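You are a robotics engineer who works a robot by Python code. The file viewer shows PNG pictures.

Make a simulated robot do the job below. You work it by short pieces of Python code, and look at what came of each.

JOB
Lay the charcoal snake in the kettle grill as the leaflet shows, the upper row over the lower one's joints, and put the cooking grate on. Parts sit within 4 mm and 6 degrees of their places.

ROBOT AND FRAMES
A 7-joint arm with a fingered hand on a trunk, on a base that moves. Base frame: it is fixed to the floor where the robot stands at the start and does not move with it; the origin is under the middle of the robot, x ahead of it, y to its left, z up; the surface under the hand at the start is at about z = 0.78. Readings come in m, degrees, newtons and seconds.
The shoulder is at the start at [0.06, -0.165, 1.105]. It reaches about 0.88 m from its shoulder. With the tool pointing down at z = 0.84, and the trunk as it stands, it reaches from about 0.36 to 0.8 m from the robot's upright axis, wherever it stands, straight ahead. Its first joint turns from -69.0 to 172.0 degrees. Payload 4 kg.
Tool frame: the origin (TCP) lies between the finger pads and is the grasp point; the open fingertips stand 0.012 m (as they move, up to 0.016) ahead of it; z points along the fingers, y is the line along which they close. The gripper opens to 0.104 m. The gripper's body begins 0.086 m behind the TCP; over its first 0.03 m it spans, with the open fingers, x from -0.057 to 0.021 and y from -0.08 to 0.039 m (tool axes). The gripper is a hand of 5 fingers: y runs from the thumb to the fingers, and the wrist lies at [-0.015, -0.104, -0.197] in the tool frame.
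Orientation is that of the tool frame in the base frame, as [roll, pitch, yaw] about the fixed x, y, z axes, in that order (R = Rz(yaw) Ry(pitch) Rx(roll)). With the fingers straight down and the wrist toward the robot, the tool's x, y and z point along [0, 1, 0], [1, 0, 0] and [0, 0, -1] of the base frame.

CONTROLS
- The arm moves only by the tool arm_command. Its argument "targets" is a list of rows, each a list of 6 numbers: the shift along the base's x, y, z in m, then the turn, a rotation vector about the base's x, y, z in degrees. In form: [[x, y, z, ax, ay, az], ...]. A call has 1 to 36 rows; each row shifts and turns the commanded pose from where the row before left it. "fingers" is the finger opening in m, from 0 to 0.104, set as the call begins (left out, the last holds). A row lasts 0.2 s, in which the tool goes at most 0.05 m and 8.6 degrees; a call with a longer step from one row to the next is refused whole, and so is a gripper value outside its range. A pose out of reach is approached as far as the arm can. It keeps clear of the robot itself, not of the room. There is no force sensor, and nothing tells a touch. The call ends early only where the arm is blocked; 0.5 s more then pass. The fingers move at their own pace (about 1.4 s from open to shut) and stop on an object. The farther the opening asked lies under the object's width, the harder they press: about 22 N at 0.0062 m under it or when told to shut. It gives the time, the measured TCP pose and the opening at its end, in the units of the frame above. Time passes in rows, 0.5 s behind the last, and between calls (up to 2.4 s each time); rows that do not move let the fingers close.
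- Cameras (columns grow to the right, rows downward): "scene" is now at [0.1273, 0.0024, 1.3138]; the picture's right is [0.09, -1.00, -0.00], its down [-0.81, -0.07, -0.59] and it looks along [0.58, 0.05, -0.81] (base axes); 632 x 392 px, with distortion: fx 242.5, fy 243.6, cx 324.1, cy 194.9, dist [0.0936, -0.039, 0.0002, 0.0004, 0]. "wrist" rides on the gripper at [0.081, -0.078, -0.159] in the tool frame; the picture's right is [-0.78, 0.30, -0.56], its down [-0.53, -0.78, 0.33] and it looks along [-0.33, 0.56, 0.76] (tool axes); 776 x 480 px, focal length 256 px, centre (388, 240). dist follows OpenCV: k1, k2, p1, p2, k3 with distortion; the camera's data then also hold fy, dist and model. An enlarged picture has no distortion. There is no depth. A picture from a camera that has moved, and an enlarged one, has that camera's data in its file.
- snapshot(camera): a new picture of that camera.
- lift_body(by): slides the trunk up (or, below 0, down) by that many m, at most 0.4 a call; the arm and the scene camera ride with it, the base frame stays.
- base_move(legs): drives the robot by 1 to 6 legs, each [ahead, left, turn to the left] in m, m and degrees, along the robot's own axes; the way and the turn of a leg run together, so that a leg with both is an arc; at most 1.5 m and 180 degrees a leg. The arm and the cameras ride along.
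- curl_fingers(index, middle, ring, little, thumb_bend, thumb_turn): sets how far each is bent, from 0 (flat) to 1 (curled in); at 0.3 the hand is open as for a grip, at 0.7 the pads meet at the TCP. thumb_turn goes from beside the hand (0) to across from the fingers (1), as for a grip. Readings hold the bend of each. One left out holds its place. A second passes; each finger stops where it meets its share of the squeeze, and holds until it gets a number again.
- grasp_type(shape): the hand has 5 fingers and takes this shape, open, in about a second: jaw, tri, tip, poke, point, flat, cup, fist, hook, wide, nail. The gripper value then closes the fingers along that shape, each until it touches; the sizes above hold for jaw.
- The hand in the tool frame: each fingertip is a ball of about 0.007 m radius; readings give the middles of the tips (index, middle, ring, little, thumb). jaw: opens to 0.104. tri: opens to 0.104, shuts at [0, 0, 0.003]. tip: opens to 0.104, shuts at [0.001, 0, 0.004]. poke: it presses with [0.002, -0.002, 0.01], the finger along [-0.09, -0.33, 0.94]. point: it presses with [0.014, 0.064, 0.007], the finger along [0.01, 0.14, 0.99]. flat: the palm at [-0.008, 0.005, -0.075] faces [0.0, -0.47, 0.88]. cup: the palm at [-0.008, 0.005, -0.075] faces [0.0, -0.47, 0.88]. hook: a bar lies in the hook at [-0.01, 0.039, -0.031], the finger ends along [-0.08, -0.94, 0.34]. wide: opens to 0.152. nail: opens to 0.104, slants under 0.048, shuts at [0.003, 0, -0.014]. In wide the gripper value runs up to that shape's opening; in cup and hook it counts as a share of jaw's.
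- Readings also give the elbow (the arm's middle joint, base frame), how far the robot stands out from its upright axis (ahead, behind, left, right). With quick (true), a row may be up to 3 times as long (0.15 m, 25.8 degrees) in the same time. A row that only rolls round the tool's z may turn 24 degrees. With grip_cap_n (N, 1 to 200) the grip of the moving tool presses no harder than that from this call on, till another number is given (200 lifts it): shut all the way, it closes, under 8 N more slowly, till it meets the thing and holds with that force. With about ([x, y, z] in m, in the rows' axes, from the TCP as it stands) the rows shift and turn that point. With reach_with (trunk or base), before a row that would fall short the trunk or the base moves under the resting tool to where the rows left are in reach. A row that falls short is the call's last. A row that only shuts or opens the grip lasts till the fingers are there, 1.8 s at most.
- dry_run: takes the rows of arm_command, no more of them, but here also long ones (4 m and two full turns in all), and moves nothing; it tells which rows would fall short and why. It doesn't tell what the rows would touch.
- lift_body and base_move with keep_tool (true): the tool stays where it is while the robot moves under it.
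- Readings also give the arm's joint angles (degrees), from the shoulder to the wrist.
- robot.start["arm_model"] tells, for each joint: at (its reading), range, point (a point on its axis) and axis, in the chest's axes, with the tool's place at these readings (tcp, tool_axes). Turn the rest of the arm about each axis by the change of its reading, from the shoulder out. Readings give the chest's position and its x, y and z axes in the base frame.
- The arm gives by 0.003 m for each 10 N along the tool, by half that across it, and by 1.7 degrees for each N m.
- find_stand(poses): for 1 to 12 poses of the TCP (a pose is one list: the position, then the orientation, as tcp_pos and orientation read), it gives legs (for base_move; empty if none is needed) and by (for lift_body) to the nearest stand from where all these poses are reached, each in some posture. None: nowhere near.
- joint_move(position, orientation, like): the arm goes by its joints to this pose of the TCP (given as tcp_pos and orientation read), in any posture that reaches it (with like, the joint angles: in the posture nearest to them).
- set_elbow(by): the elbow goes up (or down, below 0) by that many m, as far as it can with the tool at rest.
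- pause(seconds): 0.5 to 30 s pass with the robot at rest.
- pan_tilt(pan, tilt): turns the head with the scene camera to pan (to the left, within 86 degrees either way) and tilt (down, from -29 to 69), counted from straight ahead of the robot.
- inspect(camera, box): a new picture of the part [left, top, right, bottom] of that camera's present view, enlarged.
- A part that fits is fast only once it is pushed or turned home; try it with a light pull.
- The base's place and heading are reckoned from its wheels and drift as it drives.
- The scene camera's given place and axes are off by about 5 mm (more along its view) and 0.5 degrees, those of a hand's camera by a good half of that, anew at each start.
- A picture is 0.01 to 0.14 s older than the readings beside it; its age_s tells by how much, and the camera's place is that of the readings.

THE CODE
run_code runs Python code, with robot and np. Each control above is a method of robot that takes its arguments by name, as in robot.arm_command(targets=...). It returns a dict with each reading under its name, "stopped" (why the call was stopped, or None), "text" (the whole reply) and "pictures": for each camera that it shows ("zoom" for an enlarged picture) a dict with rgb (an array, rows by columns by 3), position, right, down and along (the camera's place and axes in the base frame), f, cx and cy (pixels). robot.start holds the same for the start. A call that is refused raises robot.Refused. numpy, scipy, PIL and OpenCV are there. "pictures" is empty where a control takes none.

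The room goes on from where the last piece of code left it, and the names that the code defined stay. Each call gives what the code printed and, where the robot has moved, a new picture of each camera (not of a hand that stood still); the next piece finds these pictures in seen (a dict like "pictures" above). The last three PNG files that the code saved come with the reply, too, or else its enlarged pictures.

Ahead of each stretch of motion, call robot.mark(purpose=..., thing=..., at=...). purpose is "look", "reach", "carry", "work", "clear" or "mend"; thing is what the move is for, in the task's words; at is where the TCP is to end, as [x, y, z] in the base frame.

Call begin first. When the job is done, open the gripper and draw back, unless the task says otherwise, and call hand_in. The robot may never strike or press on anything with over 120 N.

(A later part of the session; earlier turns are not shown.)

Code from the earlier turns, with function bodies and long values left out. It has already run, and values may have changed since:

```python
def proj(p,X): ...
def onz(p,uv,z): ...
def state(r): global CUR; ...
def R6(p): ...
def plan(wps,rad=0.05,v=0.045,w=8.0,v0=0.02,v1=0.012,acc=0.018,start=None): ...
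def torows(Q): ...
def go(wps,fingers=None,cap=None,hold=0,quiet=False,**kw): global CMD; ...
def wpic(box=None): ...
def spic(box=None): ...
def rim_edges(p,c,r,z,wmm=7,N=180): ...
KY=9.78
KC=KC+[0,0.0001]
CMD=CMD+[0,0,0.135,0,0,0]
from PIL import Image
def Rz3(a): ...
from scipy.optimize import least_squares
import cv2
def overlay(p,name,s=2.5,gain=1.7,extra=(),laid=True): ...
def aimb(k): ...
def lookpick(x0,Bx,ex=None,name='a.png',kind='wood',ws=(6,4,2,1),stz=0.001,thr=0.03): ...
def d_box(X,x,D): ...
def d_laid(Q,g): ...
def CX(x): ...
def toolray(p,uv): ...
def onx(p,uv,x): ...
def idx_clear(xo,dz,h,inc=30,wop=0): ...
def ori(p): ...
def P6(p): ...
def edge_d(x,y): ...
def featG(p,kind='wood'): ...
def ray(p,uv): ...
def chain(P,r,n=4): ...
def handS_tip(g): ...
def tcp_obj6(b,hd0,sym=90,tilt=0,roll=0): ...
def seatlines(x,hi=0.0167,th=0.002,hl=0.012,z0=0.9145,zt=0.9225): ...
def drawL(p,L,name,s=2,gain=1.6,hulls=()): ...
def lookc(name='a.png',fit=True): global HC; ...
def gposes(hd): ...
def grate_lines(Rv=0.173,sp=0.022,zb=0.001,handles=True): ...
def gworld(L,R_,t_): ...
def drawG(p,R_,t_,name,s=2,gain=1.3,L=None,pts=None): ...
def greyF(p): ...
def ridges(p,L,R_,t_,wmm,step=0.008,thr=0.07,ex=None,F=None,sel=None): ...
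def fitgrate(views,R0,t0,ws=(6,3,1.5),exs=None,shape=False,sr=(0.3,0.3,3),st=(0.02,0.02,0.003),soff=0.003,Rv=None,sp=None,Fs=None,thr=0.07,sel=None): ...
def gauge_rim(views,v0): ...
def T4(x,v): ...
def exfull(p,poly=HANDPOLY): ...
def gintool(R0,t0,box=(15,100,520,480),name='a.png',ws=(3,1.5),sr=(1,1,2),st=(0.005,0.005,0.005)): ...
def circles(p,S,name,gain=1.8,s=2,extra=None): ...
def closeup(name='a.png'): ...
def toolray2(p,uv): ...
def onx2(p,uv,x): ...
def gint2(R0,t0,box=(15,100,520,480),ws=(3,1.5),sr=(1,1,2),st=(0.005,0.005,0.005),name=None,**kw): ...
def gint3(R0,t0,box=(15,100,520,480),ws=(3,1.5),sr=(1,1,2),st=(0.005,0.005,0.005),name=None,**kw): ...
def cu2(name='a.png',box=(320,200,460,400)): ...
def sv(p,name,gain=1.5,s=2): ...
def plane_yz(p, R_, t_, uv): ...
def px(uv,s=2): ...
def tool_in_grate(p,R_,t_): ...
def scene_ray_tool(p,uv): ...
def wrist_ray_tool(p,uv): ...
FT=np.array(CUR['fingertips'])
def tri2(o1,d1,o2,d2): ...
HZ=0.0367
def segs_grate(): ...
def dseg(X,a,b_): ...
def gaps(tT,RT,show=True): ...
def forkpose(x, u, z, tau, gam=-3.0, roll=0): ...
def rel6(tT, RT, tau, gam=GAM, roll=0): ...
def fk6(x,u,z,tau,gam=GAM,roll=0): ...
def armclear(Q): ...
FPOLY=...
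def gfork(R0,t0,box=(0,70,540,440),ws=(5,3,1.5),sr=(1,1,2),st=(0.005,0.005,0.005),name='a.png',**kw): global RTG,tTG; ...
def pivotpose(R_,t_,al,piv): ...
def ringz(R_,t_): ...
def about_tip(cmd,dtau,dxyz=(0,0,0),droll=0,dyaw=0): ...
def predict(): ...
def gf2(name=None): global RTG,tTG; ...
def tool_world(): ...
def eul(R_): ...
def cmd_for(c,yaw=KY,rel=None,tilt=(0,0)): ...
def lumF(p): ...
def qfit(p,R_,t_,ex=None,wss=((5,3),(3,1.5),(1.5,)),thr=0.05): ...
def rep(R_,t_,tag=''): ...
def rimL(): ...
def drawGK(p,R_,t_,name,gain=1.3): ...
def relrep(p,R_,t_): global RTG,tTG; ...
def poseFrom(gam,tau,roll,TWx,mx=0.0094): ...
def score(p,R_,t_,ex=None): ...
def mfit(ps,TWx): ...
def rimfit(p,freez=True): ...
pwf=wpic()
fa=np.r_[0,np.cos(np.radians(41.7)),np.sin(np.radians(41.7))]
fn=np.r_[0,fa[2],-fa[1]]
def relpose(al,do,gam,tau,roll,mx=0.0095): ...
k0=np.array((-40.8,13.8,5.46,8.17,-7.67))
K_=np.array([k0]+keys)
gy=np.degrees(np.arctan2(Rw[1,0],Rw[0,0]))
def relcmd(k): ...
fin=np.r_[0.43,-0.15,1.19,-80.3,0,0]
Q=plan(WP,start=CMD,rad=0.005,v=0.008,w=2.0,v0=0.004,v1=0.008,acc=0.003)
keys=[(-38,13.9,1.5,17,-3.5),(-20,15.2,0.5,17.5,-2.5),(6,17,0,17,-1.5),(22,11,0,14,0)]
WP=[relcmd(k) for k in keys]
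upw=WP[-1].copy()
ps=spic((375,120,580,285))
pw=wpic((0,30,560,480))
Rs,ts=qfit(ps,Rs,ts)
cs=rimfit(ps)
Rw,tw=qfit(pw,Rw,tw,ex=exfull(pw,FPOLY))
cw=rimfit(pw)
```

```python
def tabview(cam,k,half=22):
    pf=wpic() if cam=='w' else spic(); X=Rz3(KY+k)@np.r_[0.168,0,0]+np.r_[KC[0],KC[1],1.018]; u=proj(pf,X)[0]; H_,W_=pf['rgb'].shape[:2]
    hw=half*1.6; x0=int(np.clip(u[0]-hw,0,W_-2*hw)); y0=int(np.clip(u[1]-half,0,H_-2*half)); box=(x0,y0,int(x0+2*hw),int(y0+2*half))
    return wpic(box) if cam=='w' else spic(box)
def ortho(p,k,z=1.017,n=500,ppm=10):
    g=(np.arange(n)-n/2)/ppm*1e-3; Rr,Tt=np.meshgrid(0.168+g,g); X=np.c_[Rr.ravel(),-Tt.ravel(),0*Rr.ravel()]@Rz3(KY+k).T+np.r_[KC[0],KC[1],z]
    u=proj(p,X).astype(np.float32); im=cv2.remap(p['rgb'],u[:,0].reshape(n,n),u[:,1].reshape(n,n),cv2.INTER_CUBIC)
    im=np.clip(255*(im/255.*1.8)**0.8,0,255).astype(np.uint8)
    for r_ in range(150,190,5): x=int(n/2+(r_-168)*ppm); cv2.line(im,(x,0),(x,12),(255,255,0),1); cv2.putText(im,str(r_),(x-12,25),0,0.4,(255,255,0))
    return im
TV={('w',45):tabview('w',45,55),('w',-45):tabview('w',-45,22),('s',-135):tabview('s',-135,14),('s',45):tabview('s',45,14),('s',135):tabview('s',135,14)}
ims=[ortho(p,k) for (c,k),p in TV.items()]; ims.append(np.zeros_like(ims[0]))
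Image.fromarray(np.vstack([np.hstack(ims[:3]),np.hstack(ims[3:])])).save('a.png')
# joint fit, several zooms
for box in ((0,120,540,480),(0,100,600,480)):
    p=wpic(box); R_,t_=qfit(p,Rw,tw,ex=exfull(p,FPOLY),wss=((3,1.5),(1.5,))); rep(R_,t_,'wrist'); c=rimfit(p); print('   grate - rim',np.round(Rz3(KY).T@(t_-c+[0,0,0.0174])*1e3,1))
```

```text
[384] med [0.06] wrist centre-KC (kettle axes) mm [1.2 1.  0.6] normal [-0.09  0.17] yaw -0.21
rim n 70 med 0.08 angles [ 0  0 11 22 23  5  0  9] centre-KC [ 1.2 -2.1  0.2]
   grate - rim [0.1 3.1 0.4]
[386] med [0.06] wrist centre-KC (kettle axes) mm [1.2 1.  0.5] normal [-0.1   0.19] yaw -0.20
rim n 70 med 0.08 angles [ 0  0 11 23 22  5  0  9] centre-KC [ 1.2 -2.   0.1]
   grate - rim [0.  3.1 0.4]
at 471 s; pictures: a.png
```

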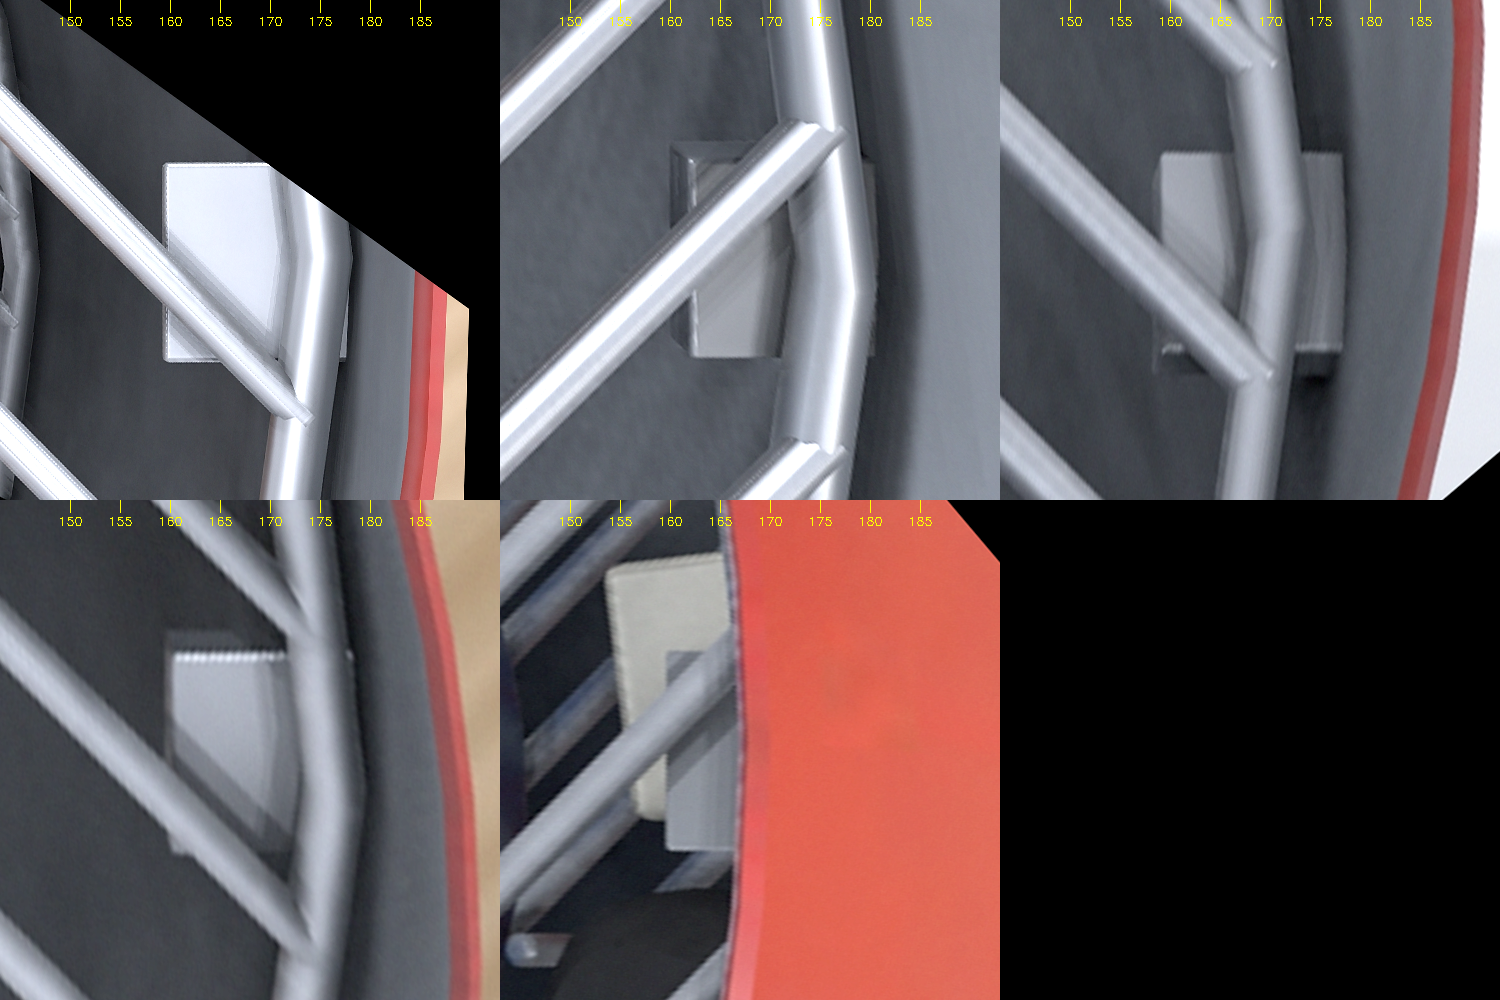

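```python
fin=np.r_[0.43,-0.16,1.20,-80.3,0,0]; mid=CMD.copy(); mid[2]+=0.07; mid[4]=5
Q=plan([mid,fin],start=CMD,v=0.04); d=robot.dry_run(targets=torows(Q))['text']; print(d[:40])
robot.mark(purpose='clear',thing='cooking grate',at=[0.43,-0.16,1.20])
r=go([mid,fin],v=0.04)
r=state(robot.grasp_type(shape='jaw')); print(r['finger_gap'],r['tcp_pos'])
ps=spic((375,120,580,285)); sv(ps,'a.png')
Rs,ts=qfit(ps,Rs,ts); rep(Rs,ts,'scene'); cs=rimfit(ps); print('scene: grate - rim',np.round(Rz3(KY).T@(ts-cs+[0,0,0.0174])*1e3,1))
pl=spic((352,10,505,135)); sv(pl,'b.png',gain=1.2)
```

```text
every row is in reach
fingertips at the 
at [  0.4281  -0.1584   1.1959 -80.4      0.5      0.    ] err mm [-1.9  1.6 -4.1] [-0.1  0.5  0. ] gap 0.0959 q [158.1, 81.0, -145.3, 121.3, -110.0, 115.8, -64.7] elb [0.1528, -0.261, 1.3559] t 473.3
0.0978 [0.4292, -0.1603, 1.1959]
[534] med [0.09] scene centre-KC (kettle axes) mm [ 2.9  1.6 -1.2] normal [-0.04 -0.08] yaw -0.26
rim n 177 med 0.13 angles [23 22 20 22 23 23 22 22] centre-KC [ 1.5 -0.3 -1.3]
scene: grate - rim [1.4 1.9 0.1]
at 475 s; pictures: scene, wrist, a.png, b.png
```

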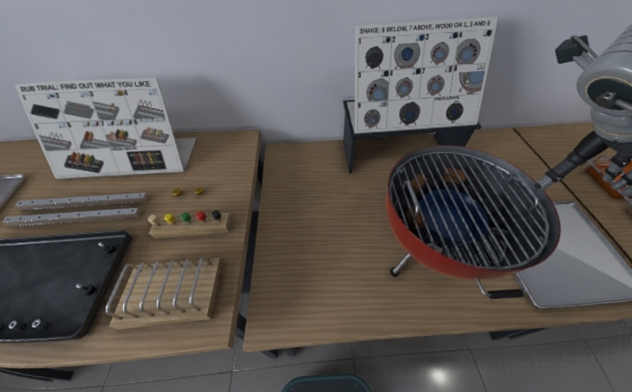

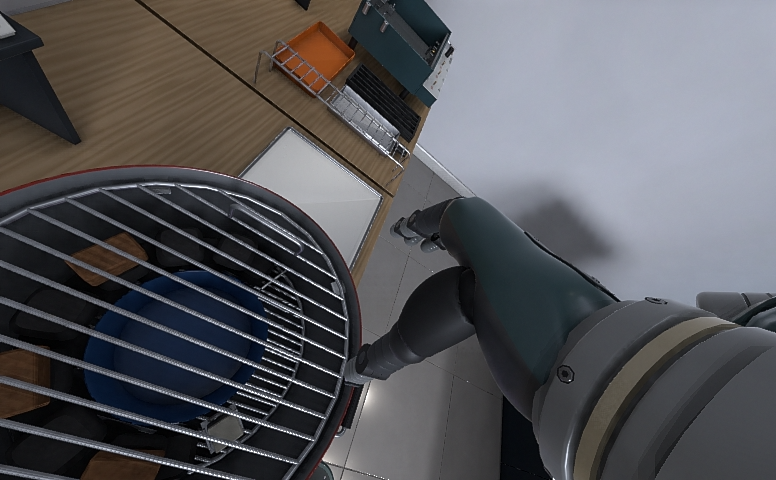

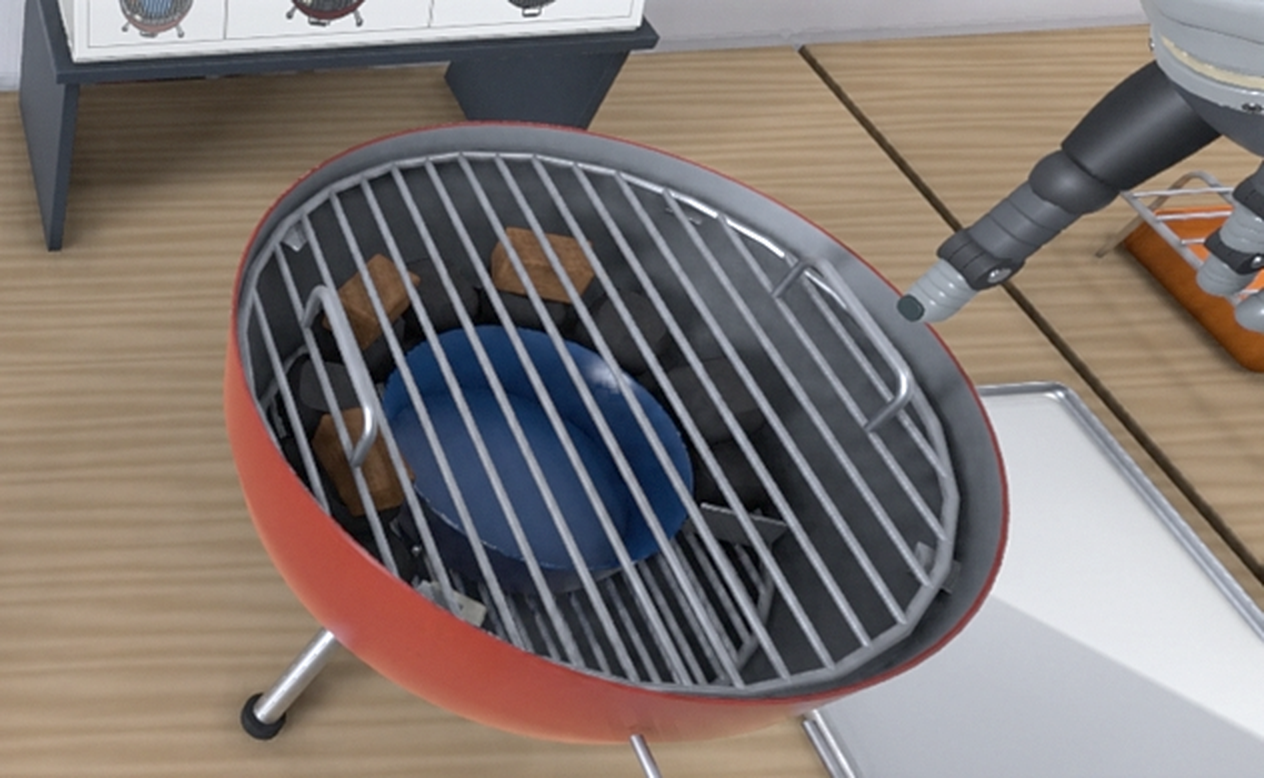

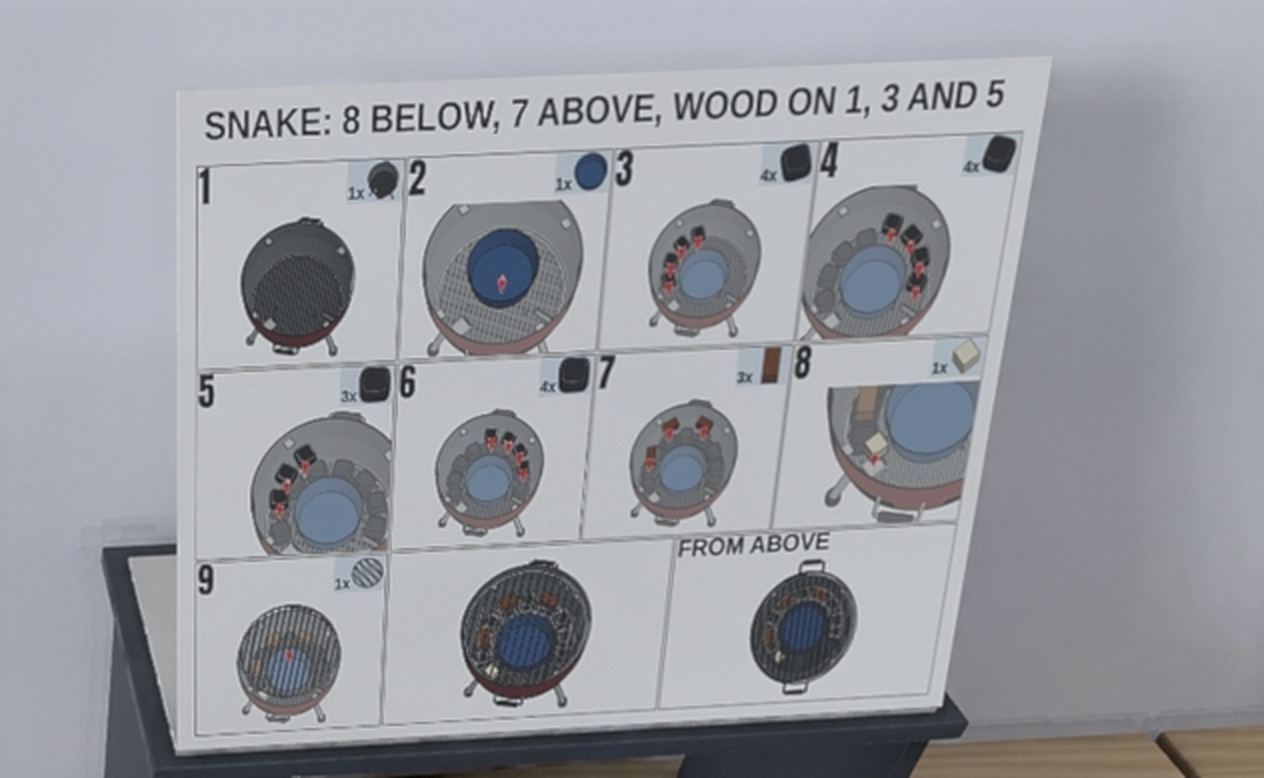

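```python
pw=wpic((0,190,380,480)); overlay(pw,'a.png',2,1.9)
ps=spic((392,150,540,265)); overlay(ps,'b.png',2,1.9)
pl=spic((432,92,478,124)); sv(pl,'c.png',gain=1.3)
```

```text
at 475 s; pictures: a.png, b.png, c.png
```

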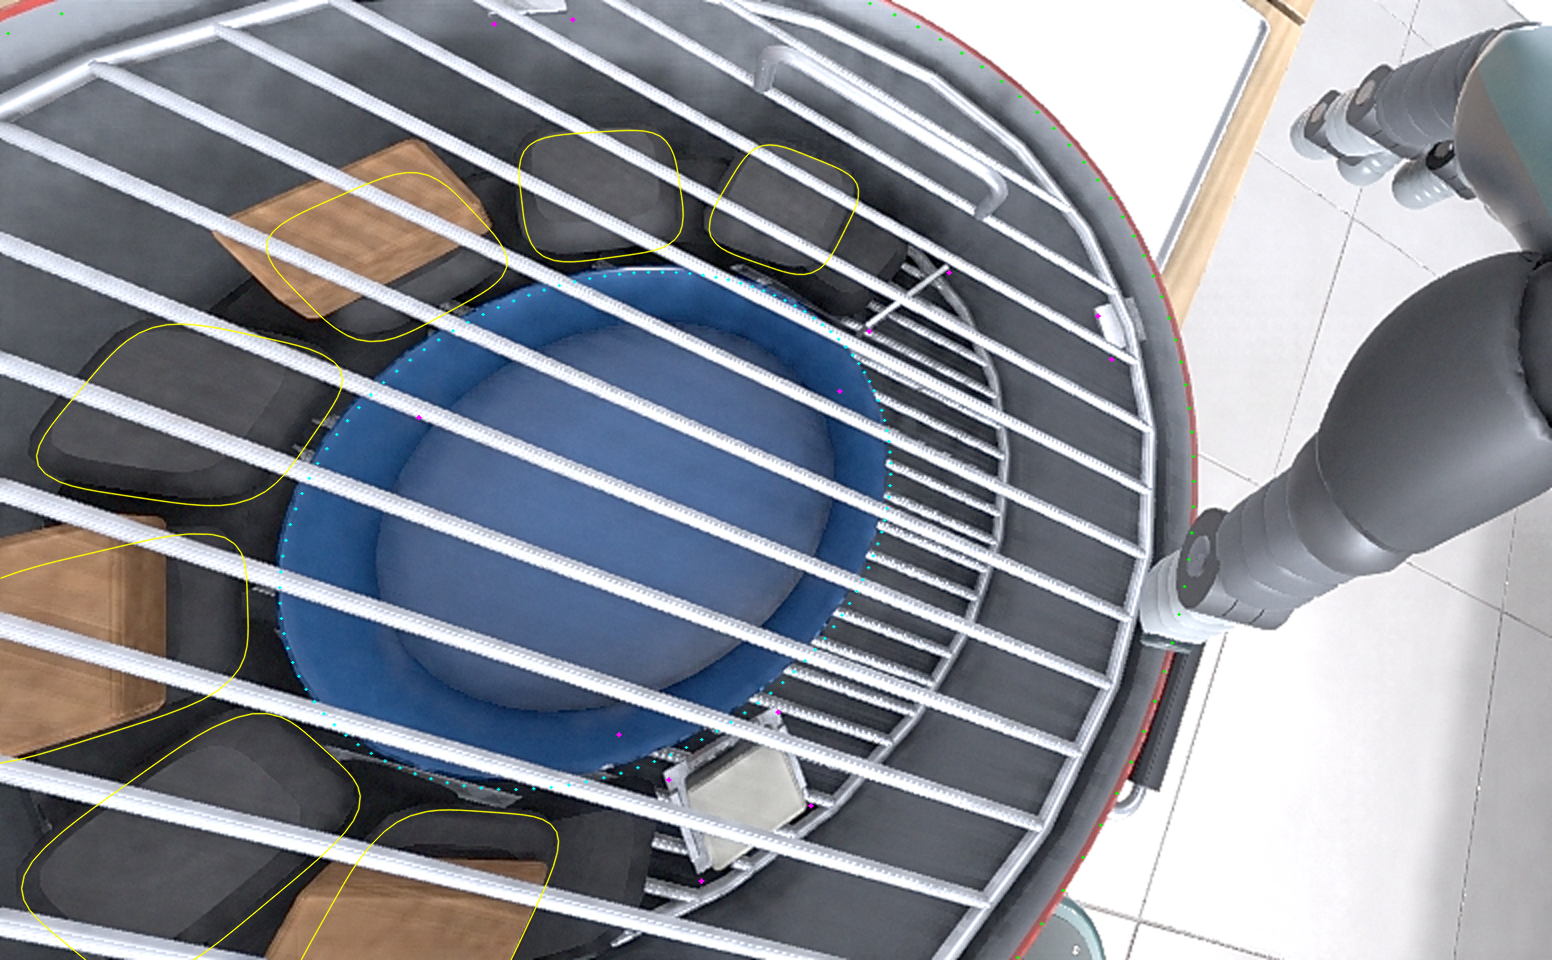

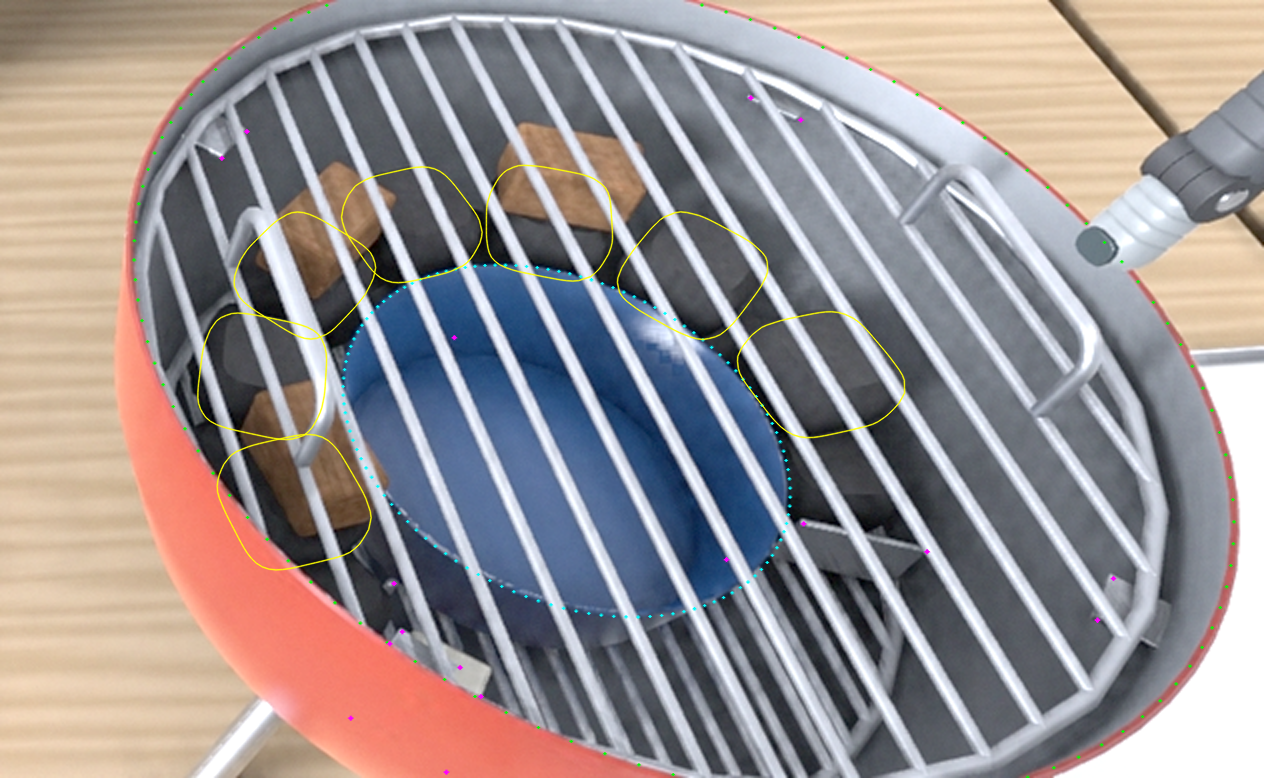

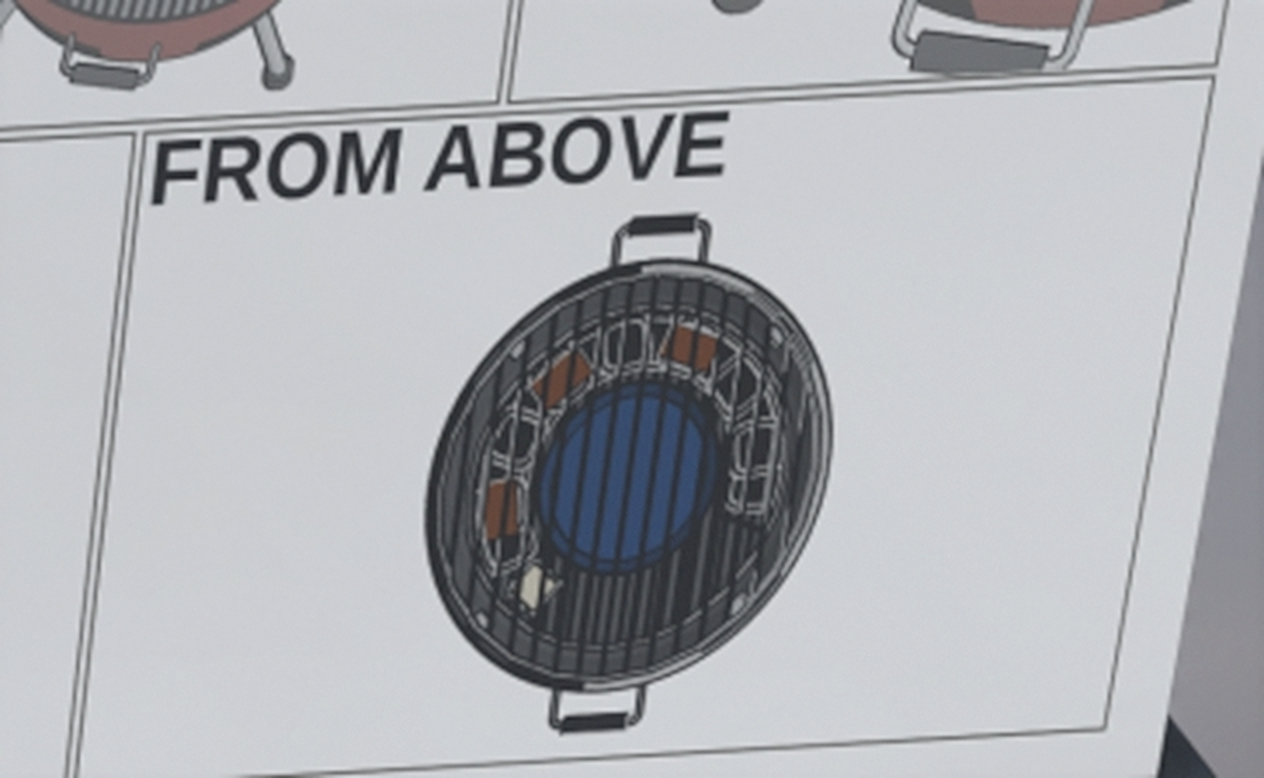

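Request:
hand_in()

```text
Handed in.
```

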